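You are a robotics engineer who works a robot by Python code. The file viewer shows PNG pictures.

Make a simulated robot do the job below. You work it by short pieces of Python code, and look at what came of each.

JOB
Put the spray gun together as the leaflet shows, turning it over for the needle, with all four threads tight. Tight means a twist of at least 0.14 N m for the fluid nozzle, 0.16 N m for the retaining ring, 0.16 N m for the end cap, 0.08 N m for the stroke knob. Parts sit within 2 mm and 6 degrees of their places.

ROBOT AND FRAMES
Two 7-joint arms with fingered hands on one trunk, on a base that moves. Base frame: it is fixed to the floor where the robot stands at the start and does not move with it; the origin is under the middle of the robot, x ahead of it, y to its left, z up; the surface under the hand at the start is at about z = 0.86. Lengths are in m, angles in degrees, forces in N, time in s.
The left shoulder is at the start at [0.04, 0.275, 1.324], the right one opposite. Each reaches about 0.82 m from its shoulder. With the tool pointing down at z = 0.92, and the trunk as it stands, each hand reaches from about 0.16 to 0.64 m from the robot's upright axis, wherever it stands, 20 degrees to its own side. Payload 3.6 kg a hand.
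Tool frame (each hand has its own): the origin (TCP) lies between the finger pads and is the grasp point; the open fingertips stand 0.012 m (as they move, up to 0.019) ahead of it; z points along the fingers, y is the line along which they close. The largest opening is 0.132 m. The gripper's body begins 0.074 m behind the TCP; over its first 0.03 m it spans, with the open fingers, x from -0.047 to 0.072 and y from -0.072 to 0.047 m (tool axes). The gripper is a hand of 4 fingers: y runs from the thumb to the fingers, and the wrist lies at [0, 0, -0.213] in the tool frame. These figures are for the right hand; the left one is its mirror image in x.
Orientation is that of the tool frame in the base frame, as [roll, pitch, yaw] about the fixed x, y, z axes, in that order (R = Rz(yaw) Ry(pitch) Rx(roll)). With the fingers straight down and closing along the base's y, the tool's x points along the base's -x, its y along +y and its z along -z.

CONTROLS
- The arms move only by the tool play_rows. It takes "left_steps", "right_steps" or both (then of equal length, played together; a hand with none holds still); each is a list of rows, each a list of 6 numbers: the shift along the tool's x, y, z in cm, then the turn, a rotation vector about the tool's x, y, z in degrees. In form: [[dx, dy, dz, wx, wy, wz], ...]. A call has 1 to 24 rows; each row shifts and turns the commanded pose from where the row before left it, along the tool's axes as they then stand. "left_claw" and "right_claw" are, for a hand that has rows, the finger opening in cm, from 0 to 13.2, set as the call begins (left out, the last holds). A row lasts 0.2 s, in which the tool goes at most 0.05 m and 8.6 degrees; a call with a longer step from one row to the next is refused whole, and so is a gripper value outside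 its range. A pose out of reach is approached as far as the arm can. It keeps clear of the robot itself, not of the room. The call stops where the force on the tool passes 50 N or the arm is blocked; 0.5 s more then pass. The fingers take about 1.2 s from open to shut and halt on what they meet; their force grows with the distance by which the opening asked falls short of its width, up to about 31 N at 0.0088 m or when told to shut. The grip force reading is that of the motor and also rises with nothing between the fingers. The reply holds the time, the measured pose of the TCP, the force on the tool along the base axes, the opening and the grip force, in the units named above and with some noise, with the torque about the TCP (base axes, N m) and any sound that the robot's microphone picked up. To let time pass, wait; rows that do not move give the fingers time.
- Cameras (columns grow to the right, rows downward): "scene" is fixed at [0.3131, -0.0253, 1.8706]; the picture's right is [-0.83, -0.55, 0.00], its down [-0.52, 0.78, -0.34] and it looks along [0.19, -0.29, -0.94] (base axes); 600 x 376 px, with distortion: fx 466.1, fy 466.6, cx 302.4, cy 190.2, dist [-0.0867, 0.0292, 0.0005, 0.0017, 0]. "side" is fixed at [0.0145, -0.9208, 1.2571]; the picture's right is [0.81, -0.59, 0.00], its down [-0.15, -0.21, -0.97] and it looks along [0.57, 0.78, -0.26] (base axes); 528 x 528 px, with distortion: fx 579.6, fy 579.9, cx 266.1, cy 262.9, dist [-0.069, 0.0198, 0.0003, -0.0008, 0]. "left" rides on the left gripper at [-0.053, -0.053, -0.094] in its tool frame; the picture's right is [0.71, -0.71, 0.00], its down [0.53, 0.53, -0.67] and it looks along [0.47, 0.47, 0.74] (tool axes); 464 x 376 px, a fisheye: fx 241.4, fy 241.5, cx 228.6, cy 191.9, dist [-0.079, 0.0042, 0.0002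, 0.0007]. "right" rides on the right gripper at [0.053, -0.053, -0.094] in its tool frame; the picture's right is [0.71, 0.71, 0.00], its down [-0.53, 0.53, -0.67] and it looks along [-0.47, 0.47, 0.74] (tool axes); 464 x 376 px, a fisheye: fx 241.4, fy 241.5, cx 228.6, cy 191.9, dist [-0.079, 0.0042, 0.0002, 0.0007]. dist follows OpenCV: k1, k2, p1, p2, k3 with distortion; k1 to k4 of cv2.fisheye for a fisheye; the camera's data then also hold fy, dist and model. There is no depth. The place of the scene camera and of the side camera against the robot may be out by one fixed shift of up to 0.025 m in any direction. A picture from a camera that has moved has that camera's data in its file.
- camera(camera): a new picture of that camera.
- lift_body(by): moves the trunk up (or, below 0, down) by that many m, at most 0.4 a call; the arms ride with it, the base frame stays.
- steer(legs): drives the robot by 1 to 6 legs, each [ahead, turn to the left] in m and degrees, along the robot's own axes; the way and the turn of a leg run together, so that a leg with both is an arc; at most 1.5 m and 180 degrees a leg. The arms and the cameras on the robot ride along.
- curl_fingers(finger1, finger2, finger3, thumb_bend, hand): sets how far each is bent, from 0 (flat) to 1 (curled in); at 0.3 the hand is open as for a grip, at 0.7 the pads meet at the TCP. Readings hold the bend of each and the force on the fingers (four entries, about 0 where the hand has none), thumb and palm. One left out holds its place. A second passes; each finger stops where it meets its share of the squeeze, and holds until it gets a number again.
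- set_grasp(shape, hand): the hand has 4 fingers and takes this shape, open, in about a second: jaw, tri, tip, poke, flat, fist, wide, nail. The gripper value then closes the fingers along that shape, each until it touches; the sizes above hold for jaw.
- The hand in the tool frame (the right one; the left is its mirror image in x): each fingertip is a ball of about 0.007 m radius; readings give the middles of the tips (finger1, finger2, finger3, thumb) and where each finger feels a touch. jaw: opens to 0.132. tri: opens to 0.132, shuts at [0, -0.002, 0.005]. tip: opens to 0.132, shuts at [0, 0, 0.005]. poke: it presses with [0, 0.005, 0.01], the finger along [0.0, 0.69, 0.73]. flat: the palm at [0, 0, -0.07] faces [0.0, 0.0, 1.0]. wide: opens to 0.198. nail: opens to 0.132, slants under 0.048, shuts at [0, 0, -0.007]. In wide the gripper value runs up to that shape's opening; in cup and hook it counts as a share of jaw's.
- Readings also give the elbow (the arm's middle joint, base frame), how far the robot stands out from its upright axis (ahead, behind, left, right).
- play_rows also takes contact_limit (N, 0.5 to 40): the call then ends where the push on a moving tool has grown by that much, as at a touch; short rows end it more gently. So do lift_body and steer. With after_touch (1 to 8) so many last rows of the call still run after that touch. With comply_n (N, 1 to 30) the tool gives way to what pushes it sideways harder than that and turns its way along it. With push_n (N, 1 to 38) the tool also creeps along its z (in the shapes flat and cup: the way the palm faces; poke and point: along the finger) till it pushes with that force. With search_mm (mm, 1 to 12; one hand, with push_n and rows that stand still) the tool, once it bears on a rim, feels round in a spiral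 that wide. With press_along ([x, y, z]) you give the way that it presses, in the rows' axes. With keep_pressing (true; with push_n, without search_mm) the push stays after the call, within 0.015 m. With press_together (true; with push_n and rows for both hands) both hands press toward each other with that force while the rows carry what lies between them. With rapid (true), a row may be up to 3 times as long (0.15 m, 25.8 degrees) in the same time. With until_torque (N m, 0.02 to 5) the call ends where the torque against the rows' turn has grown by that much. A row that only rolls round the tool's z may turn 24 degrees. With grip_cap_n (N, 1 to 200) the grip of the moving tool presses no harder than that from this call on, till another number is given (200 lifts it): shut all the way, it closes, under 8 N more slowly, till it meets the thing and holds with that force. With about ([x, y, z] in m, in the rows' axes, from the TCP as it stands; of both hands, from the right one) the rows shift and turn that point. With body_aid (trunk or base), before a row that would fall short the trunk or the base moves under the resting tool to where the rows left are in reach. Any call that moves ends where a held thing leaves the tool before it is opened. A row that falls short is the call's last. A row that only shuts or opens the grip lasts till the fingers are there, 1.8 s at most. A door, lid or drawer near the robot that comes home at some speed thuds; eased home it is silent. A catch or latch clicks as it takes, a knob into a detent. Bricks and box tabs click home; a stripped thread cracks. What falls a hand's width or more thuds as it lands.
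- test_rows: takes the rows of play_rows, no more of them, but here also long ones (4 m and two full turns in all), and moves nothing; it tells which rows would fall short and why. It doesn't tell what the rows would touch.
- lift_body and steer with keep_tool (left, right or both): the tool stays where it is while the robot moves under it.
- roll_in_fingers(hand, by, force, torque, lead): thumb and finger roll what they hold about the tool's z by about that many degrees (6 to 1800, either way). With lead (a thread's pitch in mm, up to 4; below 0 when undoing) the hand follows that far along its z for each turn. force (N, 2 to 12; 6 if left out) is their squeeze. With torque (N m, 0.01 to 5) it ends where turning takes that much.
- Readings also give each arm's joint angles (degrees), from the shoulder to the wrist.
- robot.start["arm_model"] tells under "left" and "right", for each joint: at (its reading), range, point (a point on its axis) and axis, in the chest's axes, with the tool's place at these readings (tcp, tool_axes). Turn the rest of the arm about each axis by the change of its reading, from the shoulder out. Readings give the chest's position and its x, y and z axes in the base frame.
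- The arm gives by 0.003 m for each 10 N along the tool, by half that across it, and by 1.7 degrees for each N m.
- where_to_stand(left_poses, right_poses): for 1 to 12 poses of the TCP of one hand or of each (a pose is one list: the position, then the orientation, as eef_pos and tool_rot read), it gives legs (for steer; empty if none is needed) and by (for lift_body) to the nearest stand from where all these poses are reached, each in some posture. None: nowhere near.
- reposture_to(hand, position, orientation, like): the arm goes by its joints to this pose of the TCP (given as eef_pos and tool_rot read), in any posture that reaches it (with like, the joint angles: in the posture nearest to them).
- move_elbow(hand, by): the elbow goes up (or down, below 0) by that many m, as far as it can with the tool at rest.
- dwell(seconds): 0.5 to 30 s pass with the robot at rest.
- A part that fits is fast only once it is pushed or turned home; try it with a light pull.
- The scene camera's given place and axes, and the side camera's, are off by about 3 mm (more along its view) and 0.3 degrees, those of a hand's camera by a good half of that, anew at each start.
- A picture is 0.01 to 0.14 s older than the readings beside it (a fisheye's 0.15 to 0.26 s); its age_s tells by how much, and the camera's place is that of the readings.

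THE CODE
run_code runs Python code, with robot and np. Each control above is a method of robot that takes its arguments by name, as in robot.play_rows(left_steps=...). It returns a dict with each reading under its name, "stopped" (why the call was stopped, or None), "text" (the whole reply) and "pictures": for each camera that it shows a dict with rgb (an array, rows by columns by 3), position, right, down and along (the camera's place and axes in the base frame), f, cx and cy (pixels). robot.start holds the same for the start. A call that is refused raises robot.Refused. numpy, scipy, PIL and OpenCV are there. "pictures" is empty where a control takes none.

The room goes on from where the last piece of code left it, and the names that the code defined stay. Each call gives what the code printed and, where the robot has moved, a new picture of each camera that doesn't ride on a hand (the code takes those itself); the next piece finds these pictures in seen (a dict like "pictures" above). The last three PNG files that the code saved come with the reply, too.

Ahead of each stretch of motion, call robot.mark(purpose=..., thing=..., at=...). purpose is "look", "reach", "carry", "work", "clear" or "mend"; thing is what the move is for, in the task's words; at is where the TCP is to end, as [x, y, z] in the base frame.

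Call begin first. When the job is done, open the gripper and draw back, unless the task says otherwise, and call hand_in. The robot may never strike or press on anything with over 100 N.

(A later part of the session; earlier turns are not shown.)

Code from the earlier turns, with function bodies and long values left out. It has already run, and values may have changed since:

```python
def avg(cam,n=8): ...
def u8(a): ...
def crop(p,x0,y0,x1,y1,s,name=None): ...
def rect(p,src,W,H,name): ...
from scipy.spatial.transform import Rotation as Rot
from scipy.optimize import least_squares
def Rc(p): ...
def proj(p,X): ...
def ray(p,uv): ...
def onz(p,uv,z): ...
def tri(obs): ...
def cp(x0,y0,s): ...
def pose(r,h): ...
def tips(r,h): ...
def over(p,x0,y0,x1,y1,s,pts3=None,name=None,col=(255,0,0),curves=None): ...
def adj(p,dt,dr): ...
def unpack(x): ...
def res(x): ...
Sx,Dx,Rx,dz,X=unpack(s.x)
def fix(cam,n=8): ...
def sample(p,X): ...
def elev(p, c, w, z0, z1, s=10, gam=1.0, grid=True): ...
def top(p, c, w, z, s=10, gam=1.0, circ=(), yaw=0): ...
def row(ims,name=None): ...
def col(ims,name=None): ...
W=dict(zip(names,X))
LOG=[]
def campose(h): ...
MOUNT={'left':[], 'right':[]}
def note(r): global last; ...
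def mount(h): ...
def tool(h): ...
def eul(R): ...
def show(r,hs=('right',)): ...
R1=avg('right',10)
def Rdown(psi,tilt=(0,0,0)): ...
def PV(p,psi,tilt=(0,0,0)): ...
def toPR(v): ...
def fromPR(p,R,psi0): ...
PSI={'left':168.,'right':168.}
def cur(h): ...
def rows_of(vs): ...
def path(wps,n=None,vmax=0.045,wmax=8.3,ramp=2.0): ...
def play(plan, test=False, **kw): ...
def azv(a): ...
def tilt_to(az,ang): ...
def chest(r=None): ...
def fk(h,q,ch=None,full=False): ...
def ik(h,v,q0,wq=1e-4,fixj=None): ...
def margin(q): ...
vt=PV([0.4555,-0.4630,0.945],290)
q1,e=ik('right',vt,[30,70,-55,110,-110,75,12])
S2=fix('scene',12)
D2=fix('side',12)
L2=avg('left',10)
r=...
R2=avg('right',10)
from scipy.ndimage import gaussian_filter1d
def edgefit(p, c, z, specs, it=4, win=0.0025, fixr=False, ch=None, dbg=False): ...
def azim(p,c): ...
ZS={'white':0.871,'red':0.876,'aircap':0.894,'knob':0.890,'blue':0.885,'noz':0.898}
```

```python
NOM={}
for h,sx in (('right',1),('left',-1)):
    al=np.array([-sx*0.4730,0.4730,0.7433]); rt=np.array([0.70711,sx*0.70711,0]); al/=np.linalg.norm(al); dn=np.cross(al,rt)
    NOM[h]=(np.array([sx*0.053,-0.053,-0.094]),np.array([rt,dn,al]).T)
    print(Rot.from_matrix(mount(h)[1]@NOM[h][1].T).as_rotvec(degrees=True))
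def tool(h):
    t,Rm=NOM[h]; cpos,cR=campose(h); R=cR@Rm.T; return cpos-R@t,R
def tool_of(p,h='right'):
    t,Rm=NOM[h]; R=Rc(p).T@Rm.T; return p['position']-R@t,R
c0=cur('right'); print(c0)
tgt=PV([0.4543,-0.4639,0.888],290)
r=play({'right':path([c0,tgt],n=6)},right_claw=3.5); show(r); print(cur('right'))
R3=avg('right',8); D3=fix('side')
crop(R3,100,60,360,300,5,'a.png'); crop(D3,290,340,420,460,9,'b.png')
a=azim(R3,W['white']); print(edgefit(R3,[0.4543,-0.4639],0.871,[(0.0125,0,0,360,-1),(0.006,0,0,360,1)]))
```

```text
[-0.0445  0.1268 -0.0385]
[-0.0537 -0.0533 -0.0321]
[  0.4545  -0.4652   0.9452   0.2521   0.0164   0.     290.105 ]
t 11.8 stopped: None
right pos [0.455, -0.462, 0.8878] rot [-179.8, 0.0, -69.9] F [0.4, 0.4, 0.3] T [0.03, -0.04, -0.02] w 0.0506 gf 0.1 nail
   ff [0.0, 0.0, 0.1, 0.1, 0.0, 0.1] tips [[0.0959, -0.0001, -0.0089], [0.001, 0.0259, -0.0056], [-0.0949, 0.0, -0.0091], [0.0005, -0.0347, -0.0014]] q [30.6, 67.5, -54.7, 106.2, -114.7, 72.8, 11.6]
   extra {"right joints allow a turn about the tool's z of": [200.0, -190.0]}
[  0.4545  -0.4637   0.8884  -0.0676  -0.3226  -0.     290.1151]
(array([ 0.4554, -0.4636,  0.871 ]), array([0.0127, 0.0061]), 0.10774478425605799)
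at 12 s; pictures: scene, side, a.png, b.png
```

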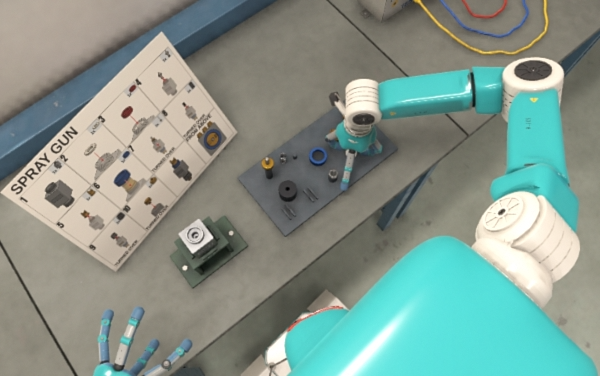

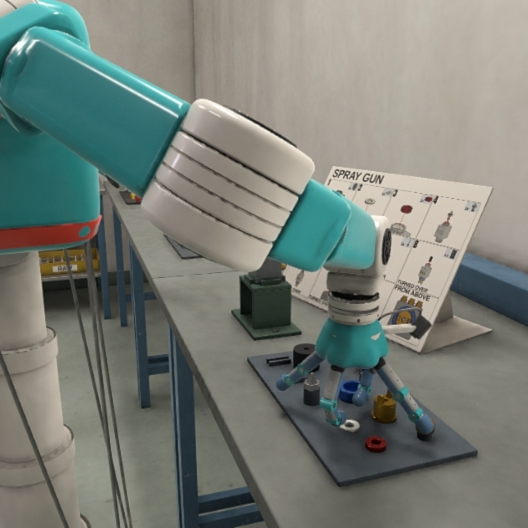

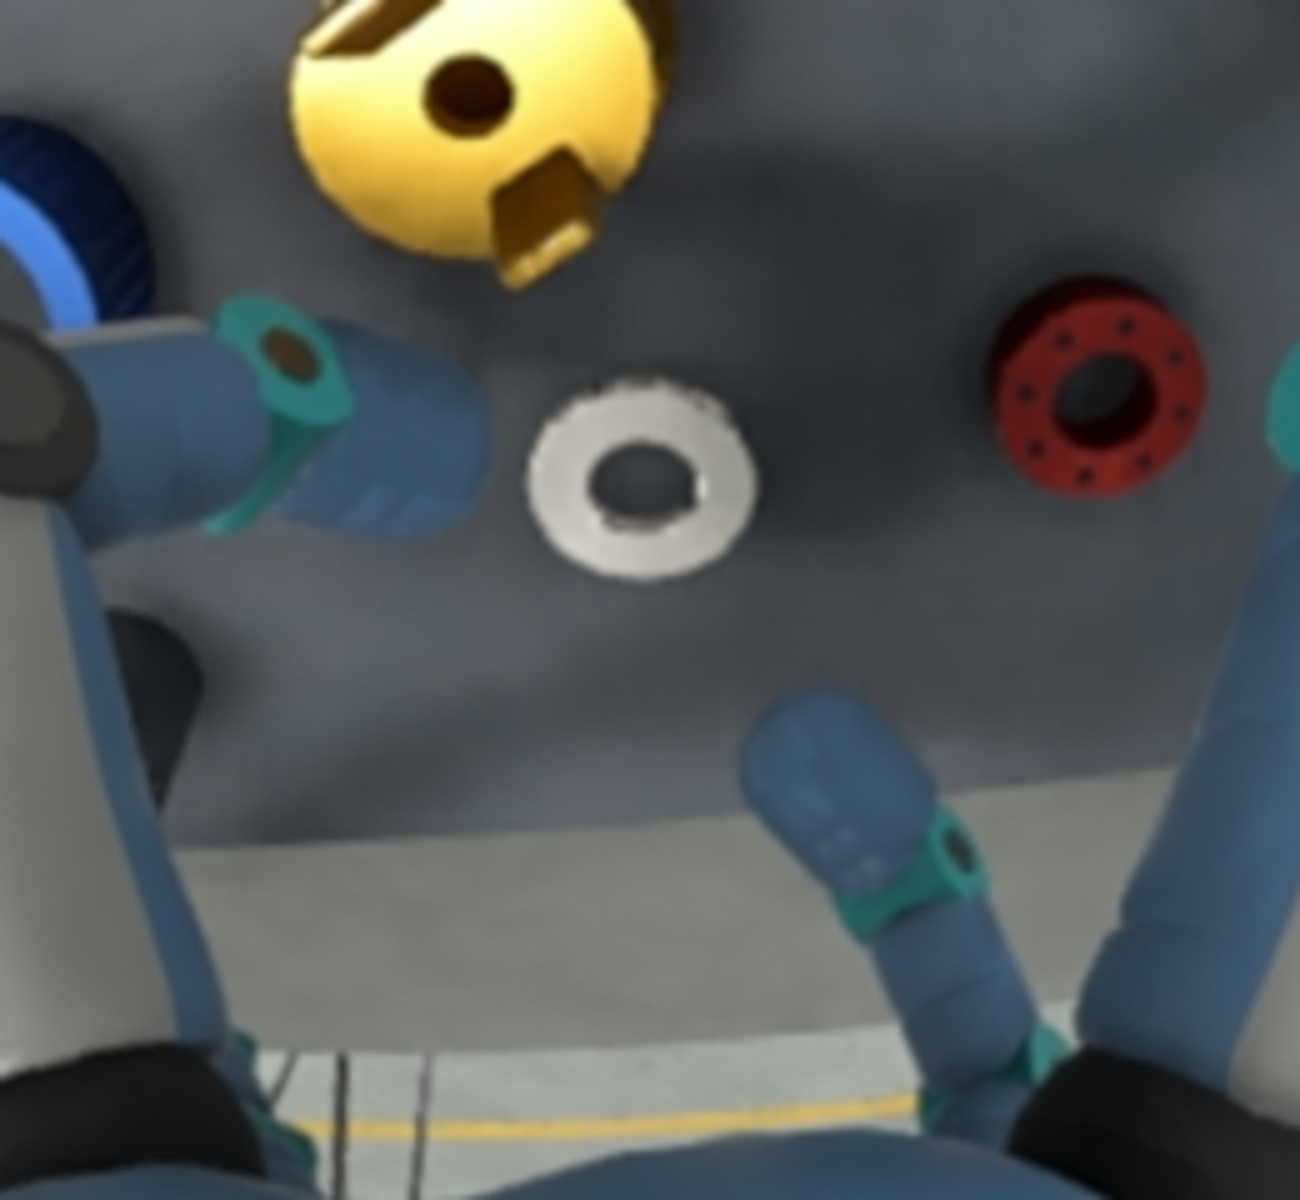

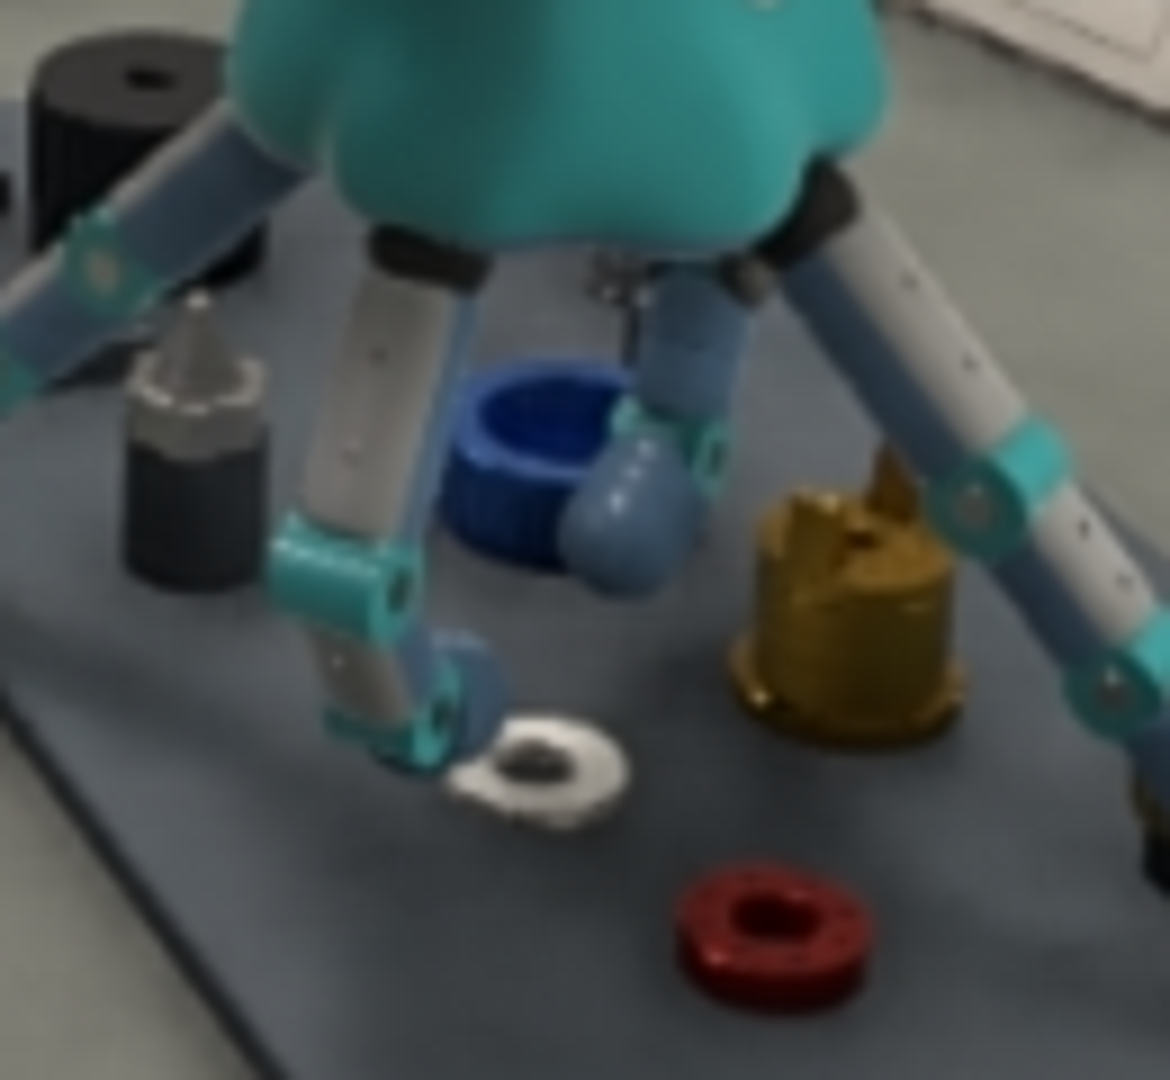

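```python
r=note(robot.dwell(seconds=0.5)); show(r); print(r['right_bend']); print(cur('right'))
R3=avg('right',8); D3=fix('side')
tp,tR=tool('right'); T_=tp+np.array(r['right_fingertips'])@tR.T
def ball(p,c,rad):
    d=c-p['position']; d/=np.linalg.norm(d); a=np.cross(d,[0.3,0.5,0.8]); a/=np.linalg.norm(a); b=np.cross(d,a); t=np.linspace(0,2*np.pi,50)[:,None]
    return c+rad*(np.cos(t)*a+np.sin(t)*b)
def circ(c,rad,R=np.eye(3)):
    t=np.linspace(0,2*np.pi,60)[:,None]; return np.array(c)+rad*(np.cos(t)*R[:,0]+np.sin(t)*R[:,1])
over(R3,100,60,360,300,5,np.vstack([T_,tp]),'a.png',curves=[ball(R3,c,0.007) for c in T_]+[ball(R3,c,0.009) for c in T_])
print(edgefit(R3,[0.4543,-0.4639],0.871,[(0.0125,0,0,360,-1),(0.006,0,0,360,1)]))
print(edgefit(R3,[0.4543,-0.4639],0.870,[(0.0125,0,0,360,-1),(0.006,0,0,360,1)]))
```

```text
t 12.7 stopped: None
right pos [0.4549, -0.4622, 0.888] rot [-179.8, -0.1, -69.9] F [0.0, -0.8, 0.3] T [0.0, -0.01, 0.03] w 0.0351 gf 0.0 nail
   ff [0.0, 0.0, 0.0, 0.0, 0.0, 0.0] tips [[0.0943, 0.0006, -0.0073], [0.0003, 0.0229, -0.0069], [-0.0939, -0.0003, -0.0076], [-0.0003, -0.0248, -0.0072]] q [30.6, 67.5, -54.7, 106.2, -114.7, 72.8, 11.6]
   extra {'left_mean force': [0.35, 0.13, 0.06], 'right_mean force': [0.16, -0.08, -0.07]}
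[0.07, 0.65, 0.07, 0.52]
[  0.4545  -0.4638   0.8885  -0.07    -0.3195  -0.     290.1067]
(array([ 0.4554, -0.4637,  0.871 ]), array([0.0126, 0.0061]), 0.10525655377967724)
(array([ 0.4548, -0.4634,  0.87  ]), array([0.0127, 0.0062]), 0.10294655048717019)
at 13 s; pictures: scene, side, a.png
```

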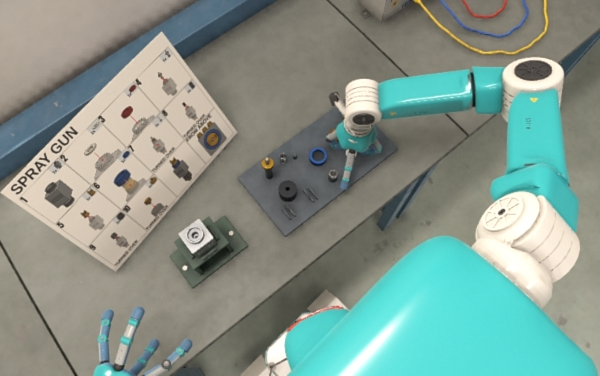

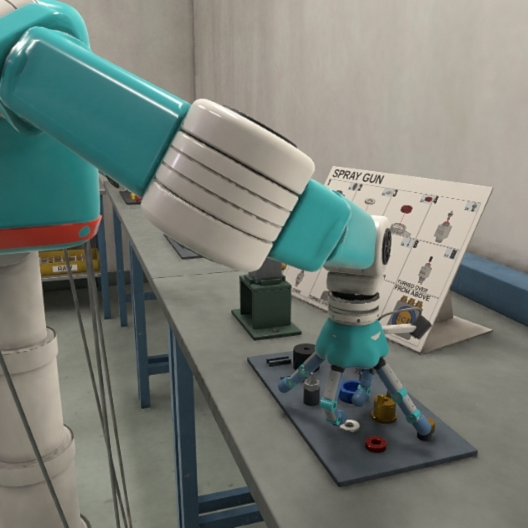

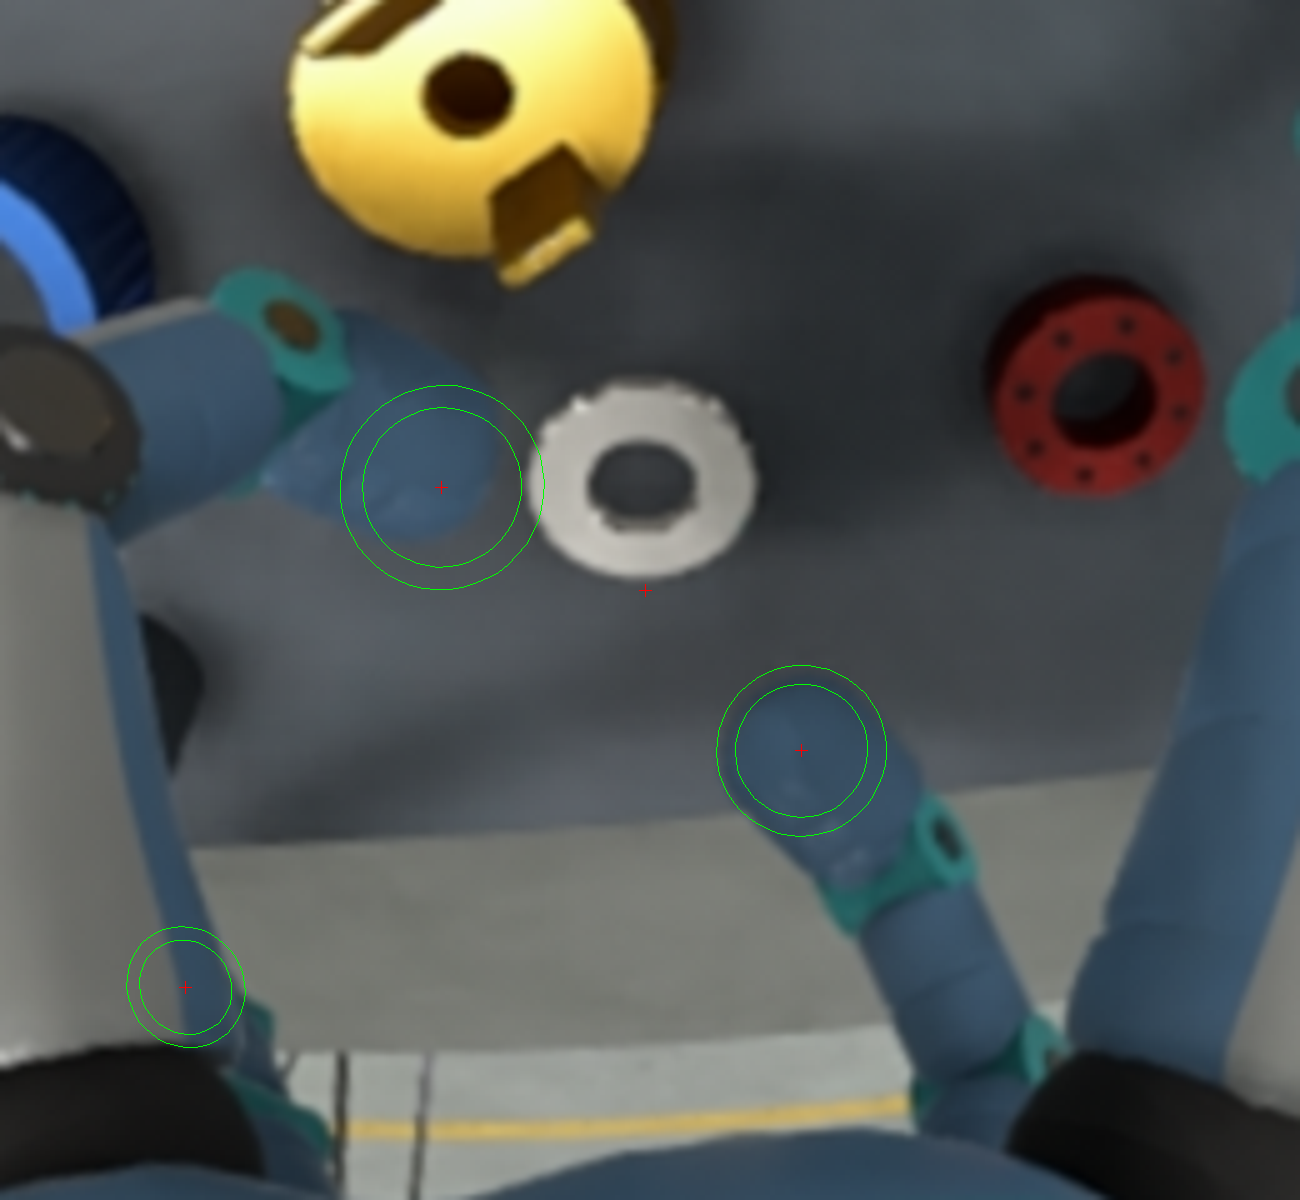

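```python
def move(h,wps,n=None,vmax=0.045,wmax=8.3,ramp=2.0,start=None,**kw):
    c0=cur(h) if start is None else start
    return play({h:path([c0]+list(wps),n=n,vmax=vmax,wmax=wmax,ramp=ramp)},**kw)
def rel(h,d,n=1,turn=0,**kw):
    # base-frame shift d over n equal rows, turn = degrees clockwise from above (tool z)
    p,R=tool(h); rows=[]
    for i in range(n):
        rows.append([float(x) for x in np.r_[R.T@np.array(d)*100/n,0,0,turn/n]]); R=R@Rot.from_euler('z',turn/n,degrees=True).as_matrix()
    r=robot.play_rows(**{h+'_steps':rows},**kw); PSI[h]-=turn
    return note(r)
def still(h,n=1,**kw):
    return note(robot.play_rows(**{h+'_steps':[[0,0,0,0,0,0]]*n},**kw))
r=rel('right',[0.0003,0.0002,-0.0150],n=2); show(r); print(cur('right'))
r=still('right',4,push_n=3); show(r); print(cur('right'))
```

```text
t 13.6 stopped: None
right pos [0.4548, -0.4616, 0.8726] rot [-179.8, 0.0, -69.9] F [0.5, -0.3, -0.2] T [0.0, 0.02, 0.01] w 0.0355 gf 0.0 nail
   ff [0.0, 0.0, 0.0, 0.0, 0.0, 0.1] tips [[0.0925, -0.0003, -0.0062], [0.0, 0.0243, -0.0076], [-0.0912, -0.0002, -0.0054], [-0.0004, -0.0237, -0.0067]] q [29.9, 66.0, -55.5, 104.2, -116.0, 71.5, 11.1]
   extra {"right joints allow a turn about the tool's z of": [200.0, -190.0]}
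[  0.4563  -0.4633   0.8724  -0.0643  -0.3498  -0.     290.0869]
t 14.9 stopped: None
right pos [0.4553, -0.4608, 0.8677] rot [-179.8, 0.0, -69.9] F [0.4, -0.1, 1.3] T [0.04, 0.04, 0.01] w 0.0355 gf 0.0 nail
   ff [0.1, 0.0, 0.6, 0.0, 0.0, 0.0] tips [[0.0925, -0.0003, -0.0062], [0.0, 0.0243, -0.0076], [-0.0921, -0.0006, -0.0046], [-0.0004, -0.0237, -0.0067]] q [29.7, 65.6, -55.7, 103.6, -116.4, 71.1, 10.9]
   extra {'left_mean force': [-0.22, 0.09, -0.29], 'right_mean force': [0.17, -0.21, 0.06], 'right_touch': [None, None, [-0.092, 0.0004, 0.0007], None], "right joints allow a turn about the tool's z of": [200.0, -190.0]}
[  0.4548  -0.4636   0.8686  -0.1142  -0.281   -0.     290.0987]
at 15 s; pictures: scene, side
```

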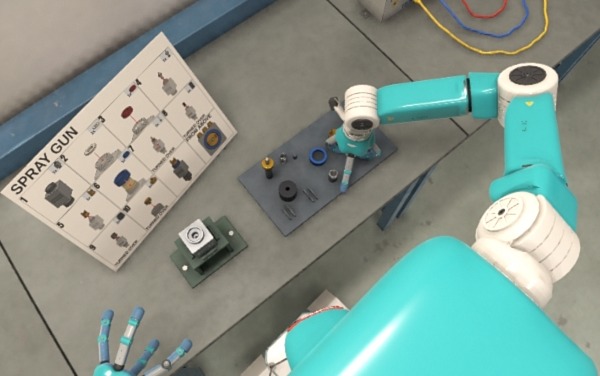

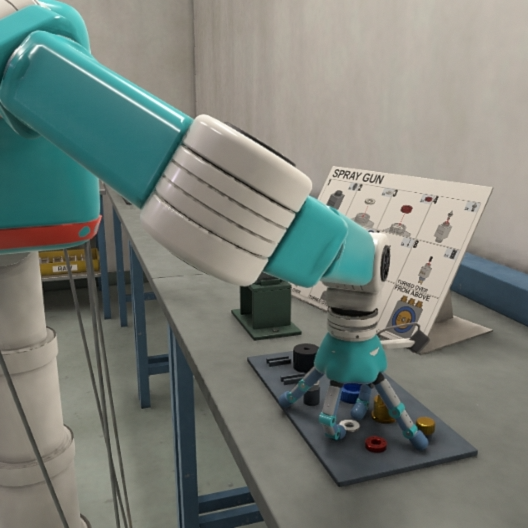

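```python
r=still('right',4,push_n=3); show(r); print(cur('right'), r['right_bend'])
R4=avg('right',6); D4=fix('side')
crop(R4,130,90,330,270,6,'a.png'); crop(D4,270,360,440,460,8,'b.png')
```

```text
t 16.2 stopped: None
right pos [0.4569, -0.4616, 0.8672] rot [-179.9, -0.3, -69.9] F [-0.4, -1.8, 3.5] T [-0.01, -0.01, -0.02] w 0.0354 gf 0.0 nail
   ff [0.0, 2.3, 0.1, 0.1, 1.9, 0.0] tips [[0.0936, -0.0005, -0.0076], [0.0, 0.0243, -0.0076], [-0.0961, 0.0001, -0.0099], [-0.0004, -0.0237, -0.0067]] q [29.7, 65.4, -55.8, 103.4, -116.6, 71.0, 11.0]
   extra {'left_mean force': [0.18, -0.01, -0.19], 'right_mean force': [-0.03, -0.62, 2.88], 'right_touch': [None, [-0.0007, 0.0209, -0.0007], None, [-0.001, -0.0229, 0.0006]], "right joints allow a turn about the tool's z of": [200.0, -190.0]}
[  0.455   -0.4619   0.8678  -0.2399  -0.3419  -0.     290.1094] [0.07, 0.64, 0.05, 0.53]
at 16 s; pictures: scene, side, a.png, b.png
```

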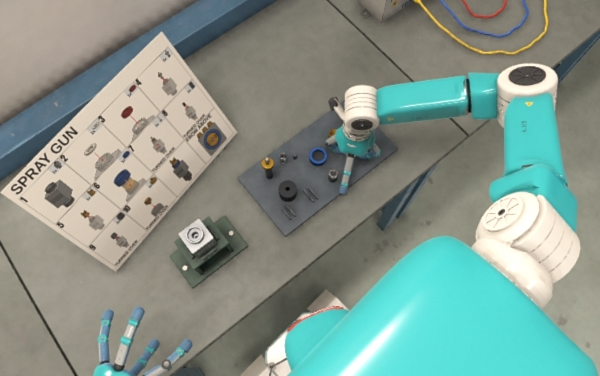

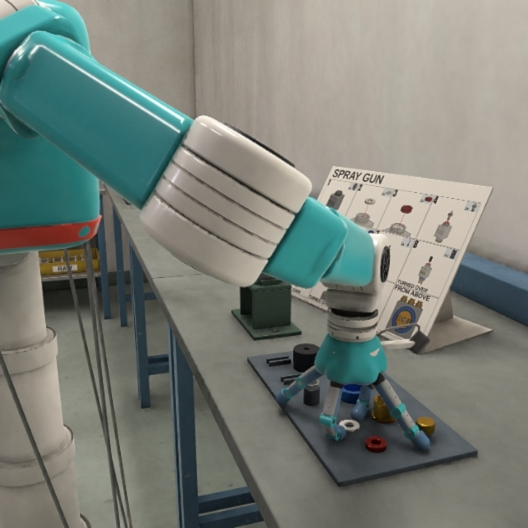

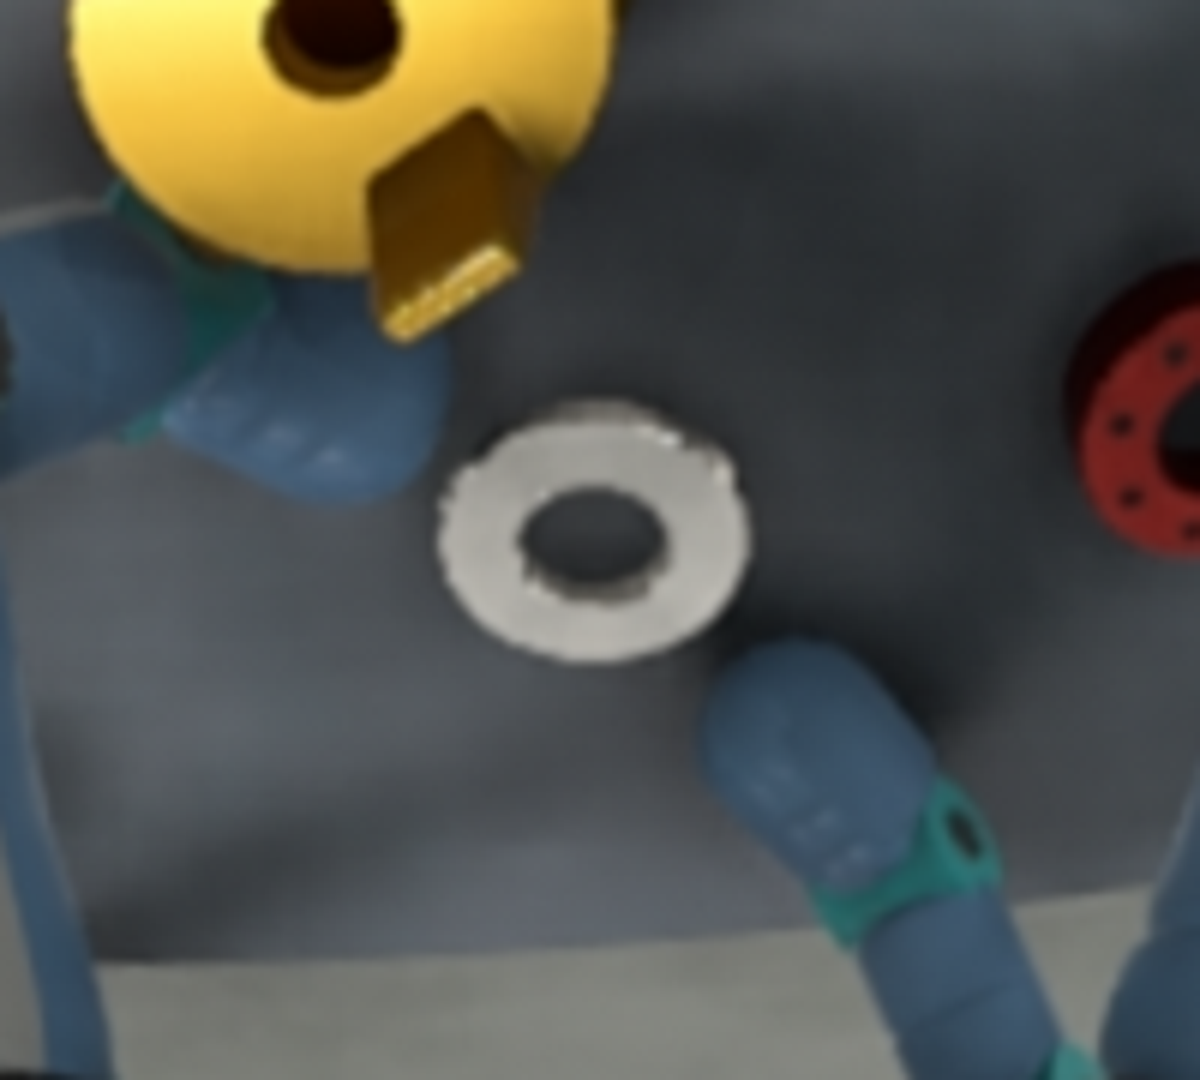

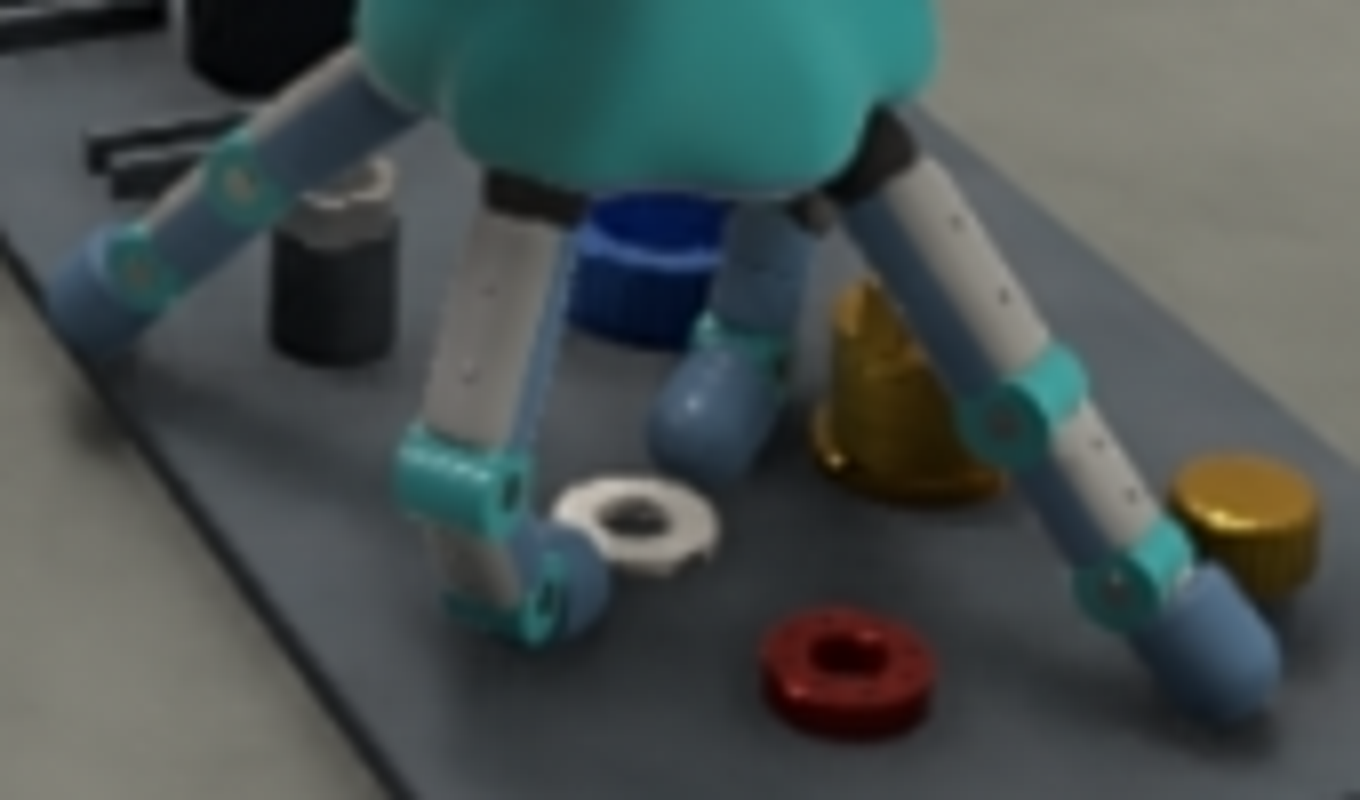

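```python
def in_tool(p,h='right'):
    q=dict(p); t,Rm=NOM[h]; q['position']=t.copy(); q['right'],q['down'],q['along']=Rm.T; return q
def in_toolup(p,h='right'):
    # camera in a z-up frame tied to the tool: X=tool x, Y=-tool y, Z=-tool z
    F=np.diag([1.,-1,-1]); q=dict(p); t,Rm=NOM[h]; q['position']=F@t; q['right'],q['down'],q['along']=(F@Rm).T; return q
for z in (0.001,0.002,0.003): print(edgefit(in_toolup(R4),[0,0],z,[(0.0125,0,20,250,-1),(0.006,0,-60,120,1)]) , edgefit(in_toolup(R4),[0,0],z,[(0.0125,0,130,320,-1),(0.006,0,-40,130,1)]))
r=still('right',1,right_claw=0,grip_cap_n=5,push_n=3); show(r); print(cur('right'))
R5=avg('right',6); D5=fix('side')
crop(R5,130,90,330,270,6,'a.png'); crop(D5,310,390,400,460,12,'b.png')
```

```text
(array([-0.0009, -0.0009,  0.001 ]), array([0.013 , 0.0062]), 0.09330045359857986) (array([-0.001 , -0.0009,  0.001 ]), array([0.0129, 0.0063]), 0.06079173581798221)
(array([-0.0003, -0.0003,  0.002 ]), array([0.0129, 0.0061]), 0.09045755037429166) (array([-0.0005, -0.0003,  0.002 ]), array([0.0127, 0.0062]), 0.071331537118682)
(array([0.0003, 0.0003, 0.003 ]), array([0.0127, 0.006 ]), 0.09357749250646624) (array([0.0001, 0.0002, 0.003 ]), array([0.0126, 0.0062]), 0.06069907013576785)
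t 16.9 stopped: None
right pos [0.4564, -0.4617, 0.8672] rot [-179.9, -0.2, -69.9] F [1.1, 0.5, 3.1] T [0.01, 0.02, 0.01] w 0.0239 gf 0.1 nail
   ff [0.1, 1.8, 0.1, 0.0, 2.4, 0.0] tips [[0.0926, 0.0004, -0.0079], [-0.0003, 0.0181, -0.0071], [-0.0961, 0.0001, -0.0099], [0.001, -0.0175, -0.0075]] q [29.6, 65.5, -55.8, 103.5, -116.5, 71.0, 10.9]
   extra {'right_touch': [None, [-0.0004, 0.0161, -0.0009], None, [-0.0004, -0.0158, -0.001]], "right joints allow a turn about the tool's z of": [200.0, -190.0]}
[  0.4545  -0.4622   0.8678  -0.1928  -0.3095  -0.     290.1282]
at 17 s; pictures: scene, side, a.png, b.png
```

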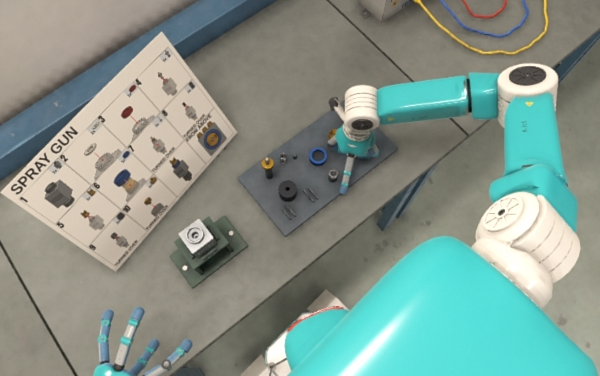

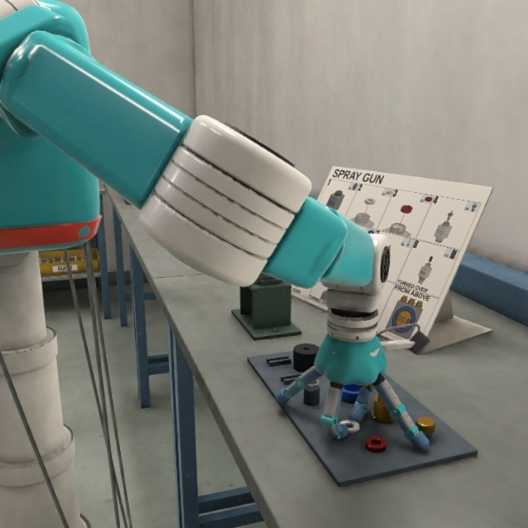

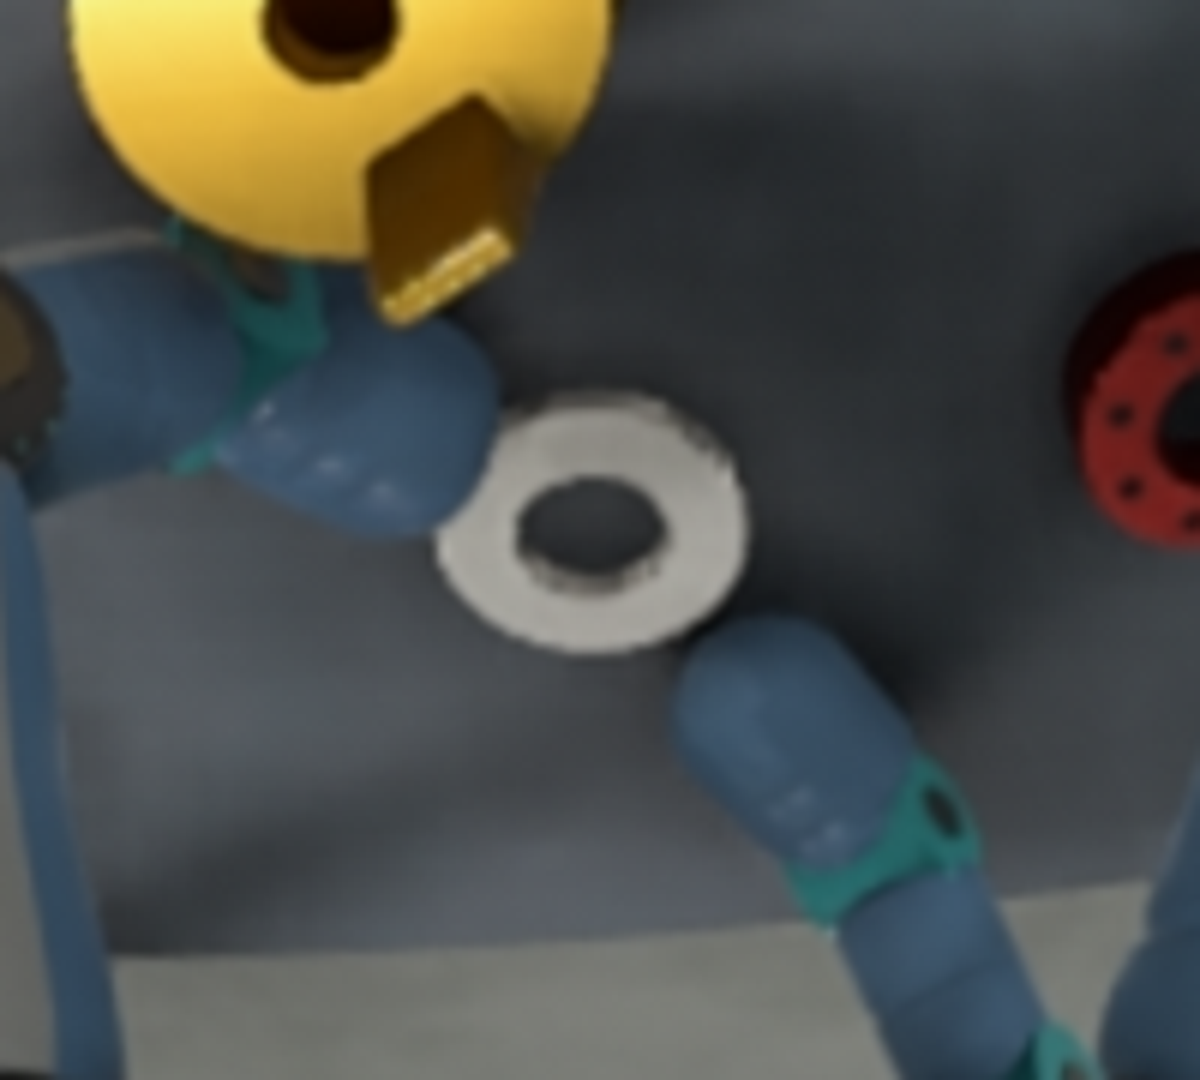

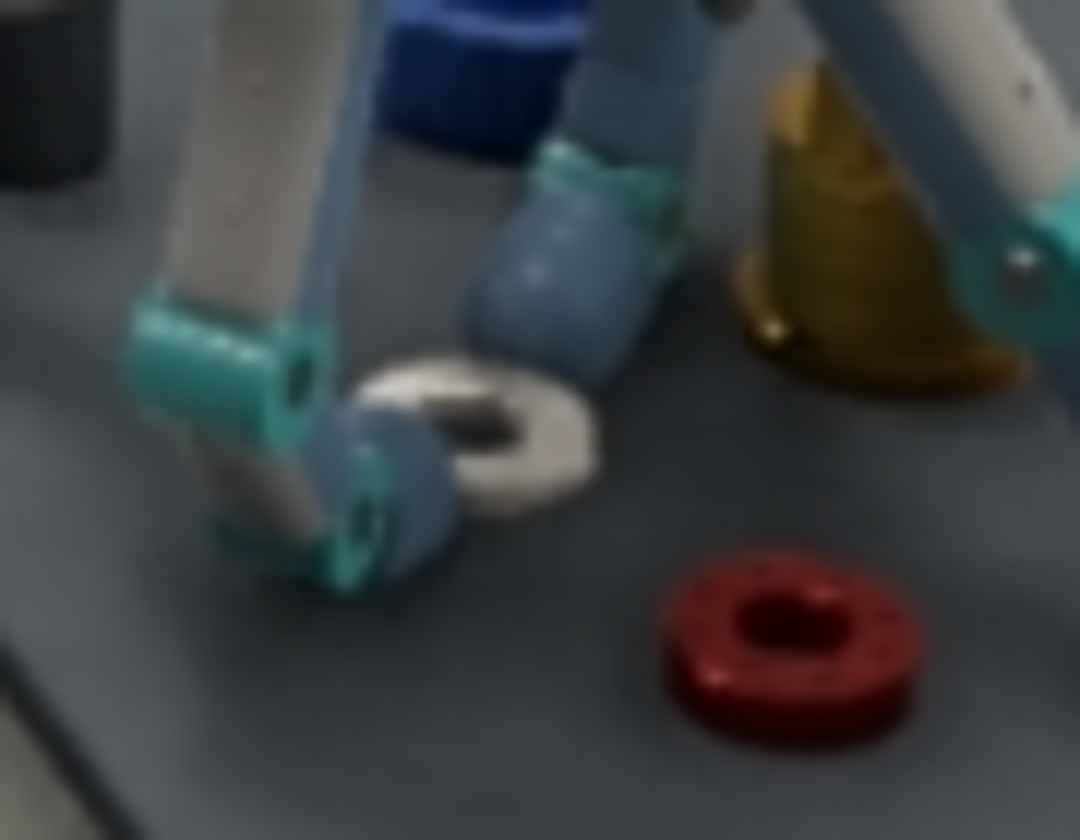

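```python
r=still('right',2,push_n=3); show(r); print(cur('right'))
if r['right_gripper_width']>0.018 and r['right_grasp_force']>2:
    robot.mark(purpose='carry',thing='white seal',at=[0.5915,-0.095,1.008])
    r=rel('right',[0,0,0.032],n=4); show(r); print(cur('right'))
R5=avg('right',6); D5=fix('side')
crop(R5,130,90,330,270,6,'a.png'); crop(D5,310,360,400,460,12,'b.png')
```

```text
t 17.8 stopped: None
right pos [0.4545, -0.4626, 0.8686] rot [-179.7, -0.3, -69.8] F [0.3, -0.6, 4.2] T [-0.11, -0.04, 0.01] w 0.0207 gf 5.0 nail
   ff [2.7, 3.2, 1.6, 0.1, 3.3, 0.0] tips [[0.0895, 0.0004, -0.004], [-0.0003, 0.0159, -0.0069], [-0.0922, -0.0003, -0.0058], [0.001, -0.0175, -0.0075]] q [29.7, 65.5, -55.8, 103.6, -116.8, 71.1, 11.1]
   extra {'left_mean force': [0.1, 0.11, -0.22], 'right_mean force': [-0.15, -0.61, 3.4], 'right_touch': [[0.09, 0.0001, 0.0007], [0.0021, 0.012, -0.0023], [-0.0914, 0.0003, -0.0005], [0.0023, -0.0128, -0.0009]], "right joints allow a turn about the tool's z of": [200.0, -190.0]}
[  0.455   -0.4632   0.8682  -0.3439  -0.4003  -0.     290.0839]
t 19.0 stopped: None
right pos [0.4553, -0.4625, 0.8999] rot [-179.7, -0.4, -69.8] F [-0.4, 0.1, 0.5] T [-0.01, 0.0, 0.0] w 0.0202 gf 4.9 nail
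   ff [0.0, 3.7, 0.0, 0.0, 3.7, 0.0] tips [[0.0854, -0.0003, -0.0009], [-0.0003, 0.0159, -0.0069], [-0.0854, -0.0008, -0.001], [0.001, -0.0175, -0.0075]] q [31.0, 68.6, -54.0, 107.7, -114.0, 73.7, 12.2]
   extra {'right_touch': [None, [0.0016, 0.0121, -0.0022], None, [0.002, -0.0133, -0.0028]], "right joints allow a turn about the tool's z of": [200.0, -190.0]}
[  0.455   -0.4635   0.8998  -0.3319  -0.4729  -0.     290.0551]
at 19 s; pictures: scene, side, a.png, b.png
```

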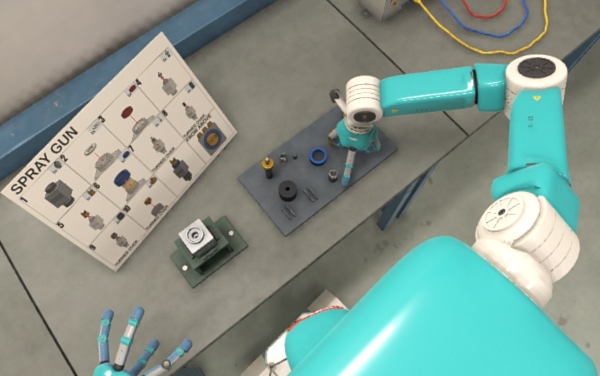

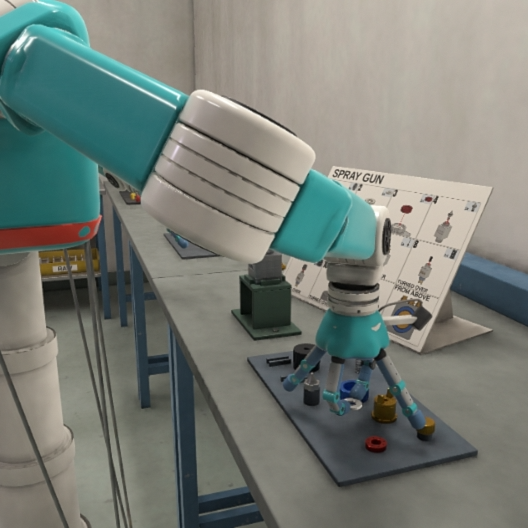

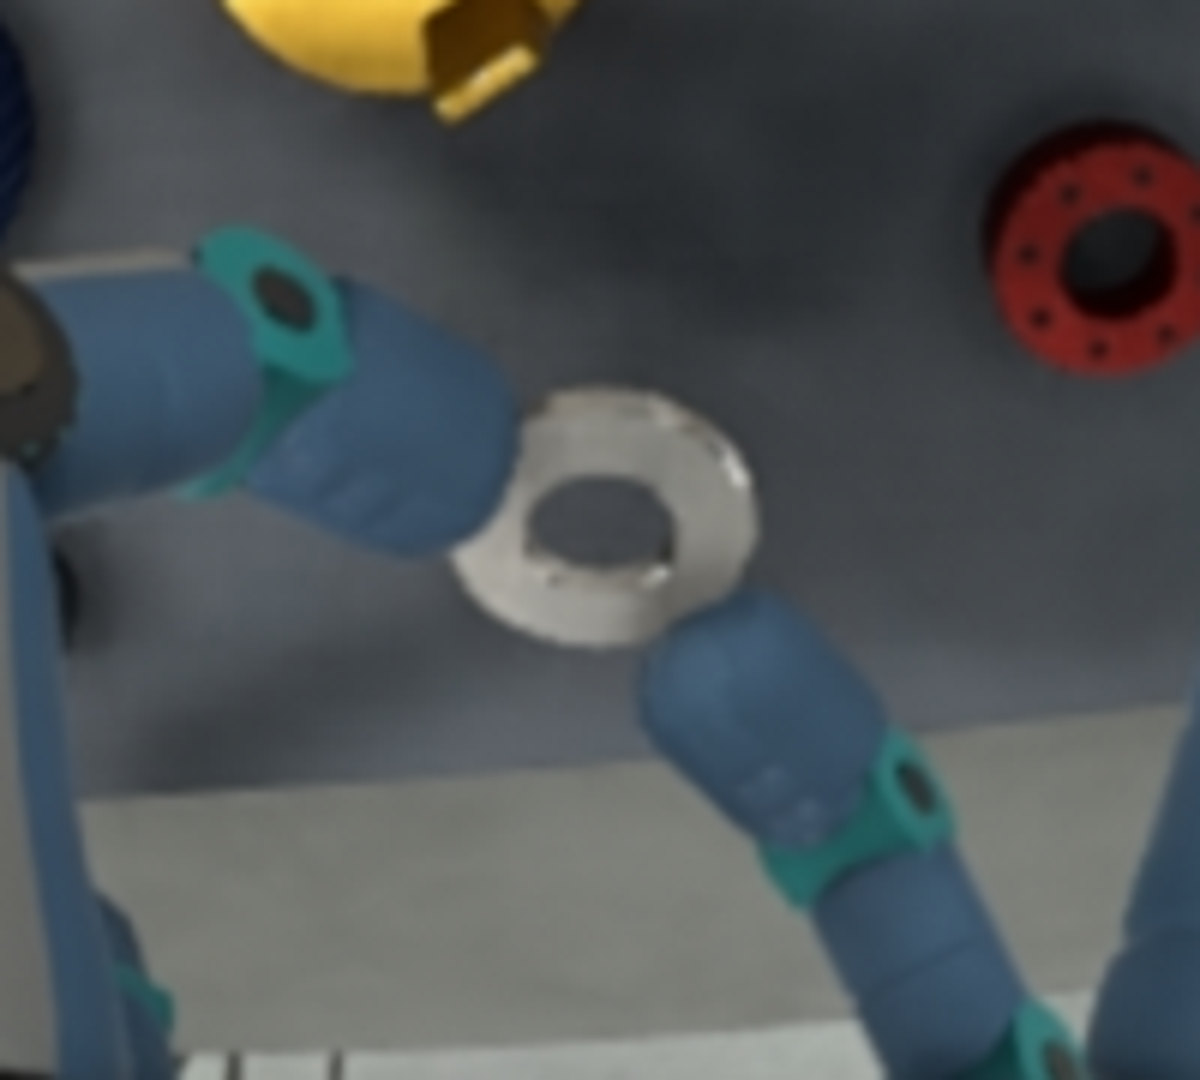

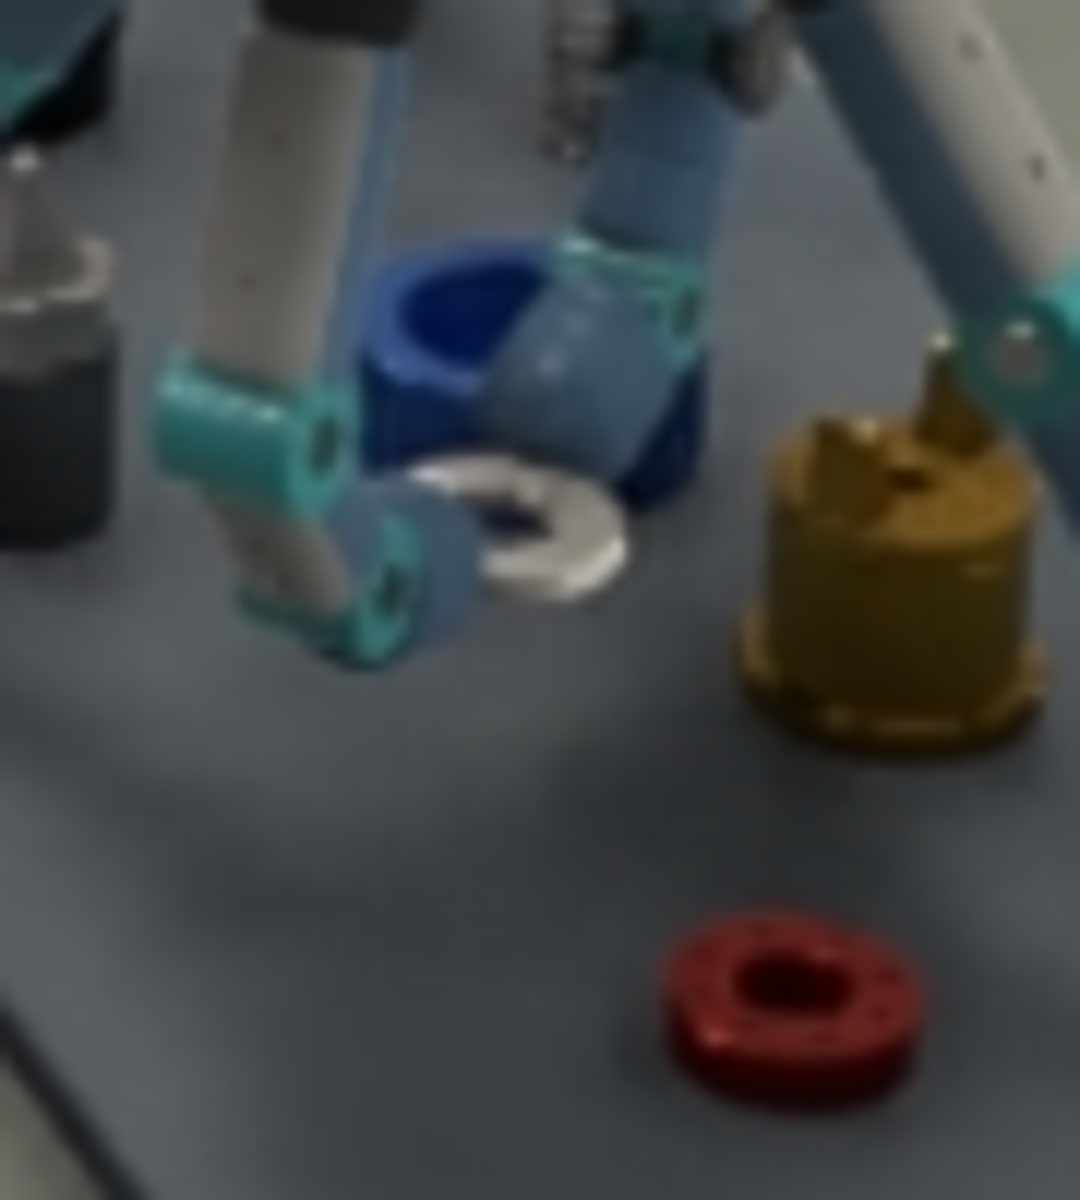

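```python
def cur(h):
    p,R=tool(h); a=fromPR(p,R,PSI[h]); p2,R2_=pose(last,h); b=fromPR(p2,R2_,a[6]); v=(a+b)/2; PSI[h]=v[6]; return v
c0=cur('right'); print(c0)
B=np.array([0.5912,-0.0950,1.0075])
pr=path([c0,PV([0.462,-0.445,0.97],290),PV([0.54,-0.24,1.045],290),PV([B[0],B[1],1.026],290)],vmax=0.04); print(len(pr))
r=play({'right':pr},test=True)
if 'right hand would fall short' not in r:
    r=play({'right':pr}); show(r); print(cur('right'))
    R6=avg('right',8); D6=fix('side'); L6=avg('left',8)
    crop(R6,130,90,330,270,6,'a.png'); crop(D6,225,205,305,285,12,'b.png'); crop(L6,170,30,270,120,10,'c.png')
```

```text
[  0.4552  -0.463    0.8998  -0.3018  -0.4463  -0.     290.1281]
15
every row is in reach
right fingertips at the last pose, as now bent (base frame): [[0.623, -0.175, 1.025], [0.579, -0.1, 1.031], [0.565, -0.014, 1.026], [0.61, -0.089, 1.031]]
t 21.1 stopped: stopped in row 9 (right hand): the held thing left the tool; the commanded pose is now the measured one
right pos [0.5146, -0.3109, 1.0345] rot [179.7, 0.4, -70.4] F [0.7, 0.2, -0.1] T [0.07, -0.01, 0.01] w 0.008 gf 0.1 nail
   ff [0.0, 0.0, 0.1, 0.1, 0.0, 0.0] tips [[0.096, 0.0001, -0.0087], [0.0001, 0.0096, -0.0073], [-0.0932, 0.0002, -0.0061], [0.0002, -0.0109, -0.0075]] q [54.4, 51.8, -53.1, 114.4, -104.5, 98.0, 36.2]
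   extra {"right joints allow a turn about the tool's z of": [140.0, -210.0], 'heard': 'thud', 'stopped in row 9 (right hand)': 'the held thing left the tool; the commanded pose is now the measured one'}
[  0.515   -0.3101   1.0348   0.2147   0.4338   0.     289.5922]
at 21 s; pictures: scene, side, a.png, b.png, c.png
```

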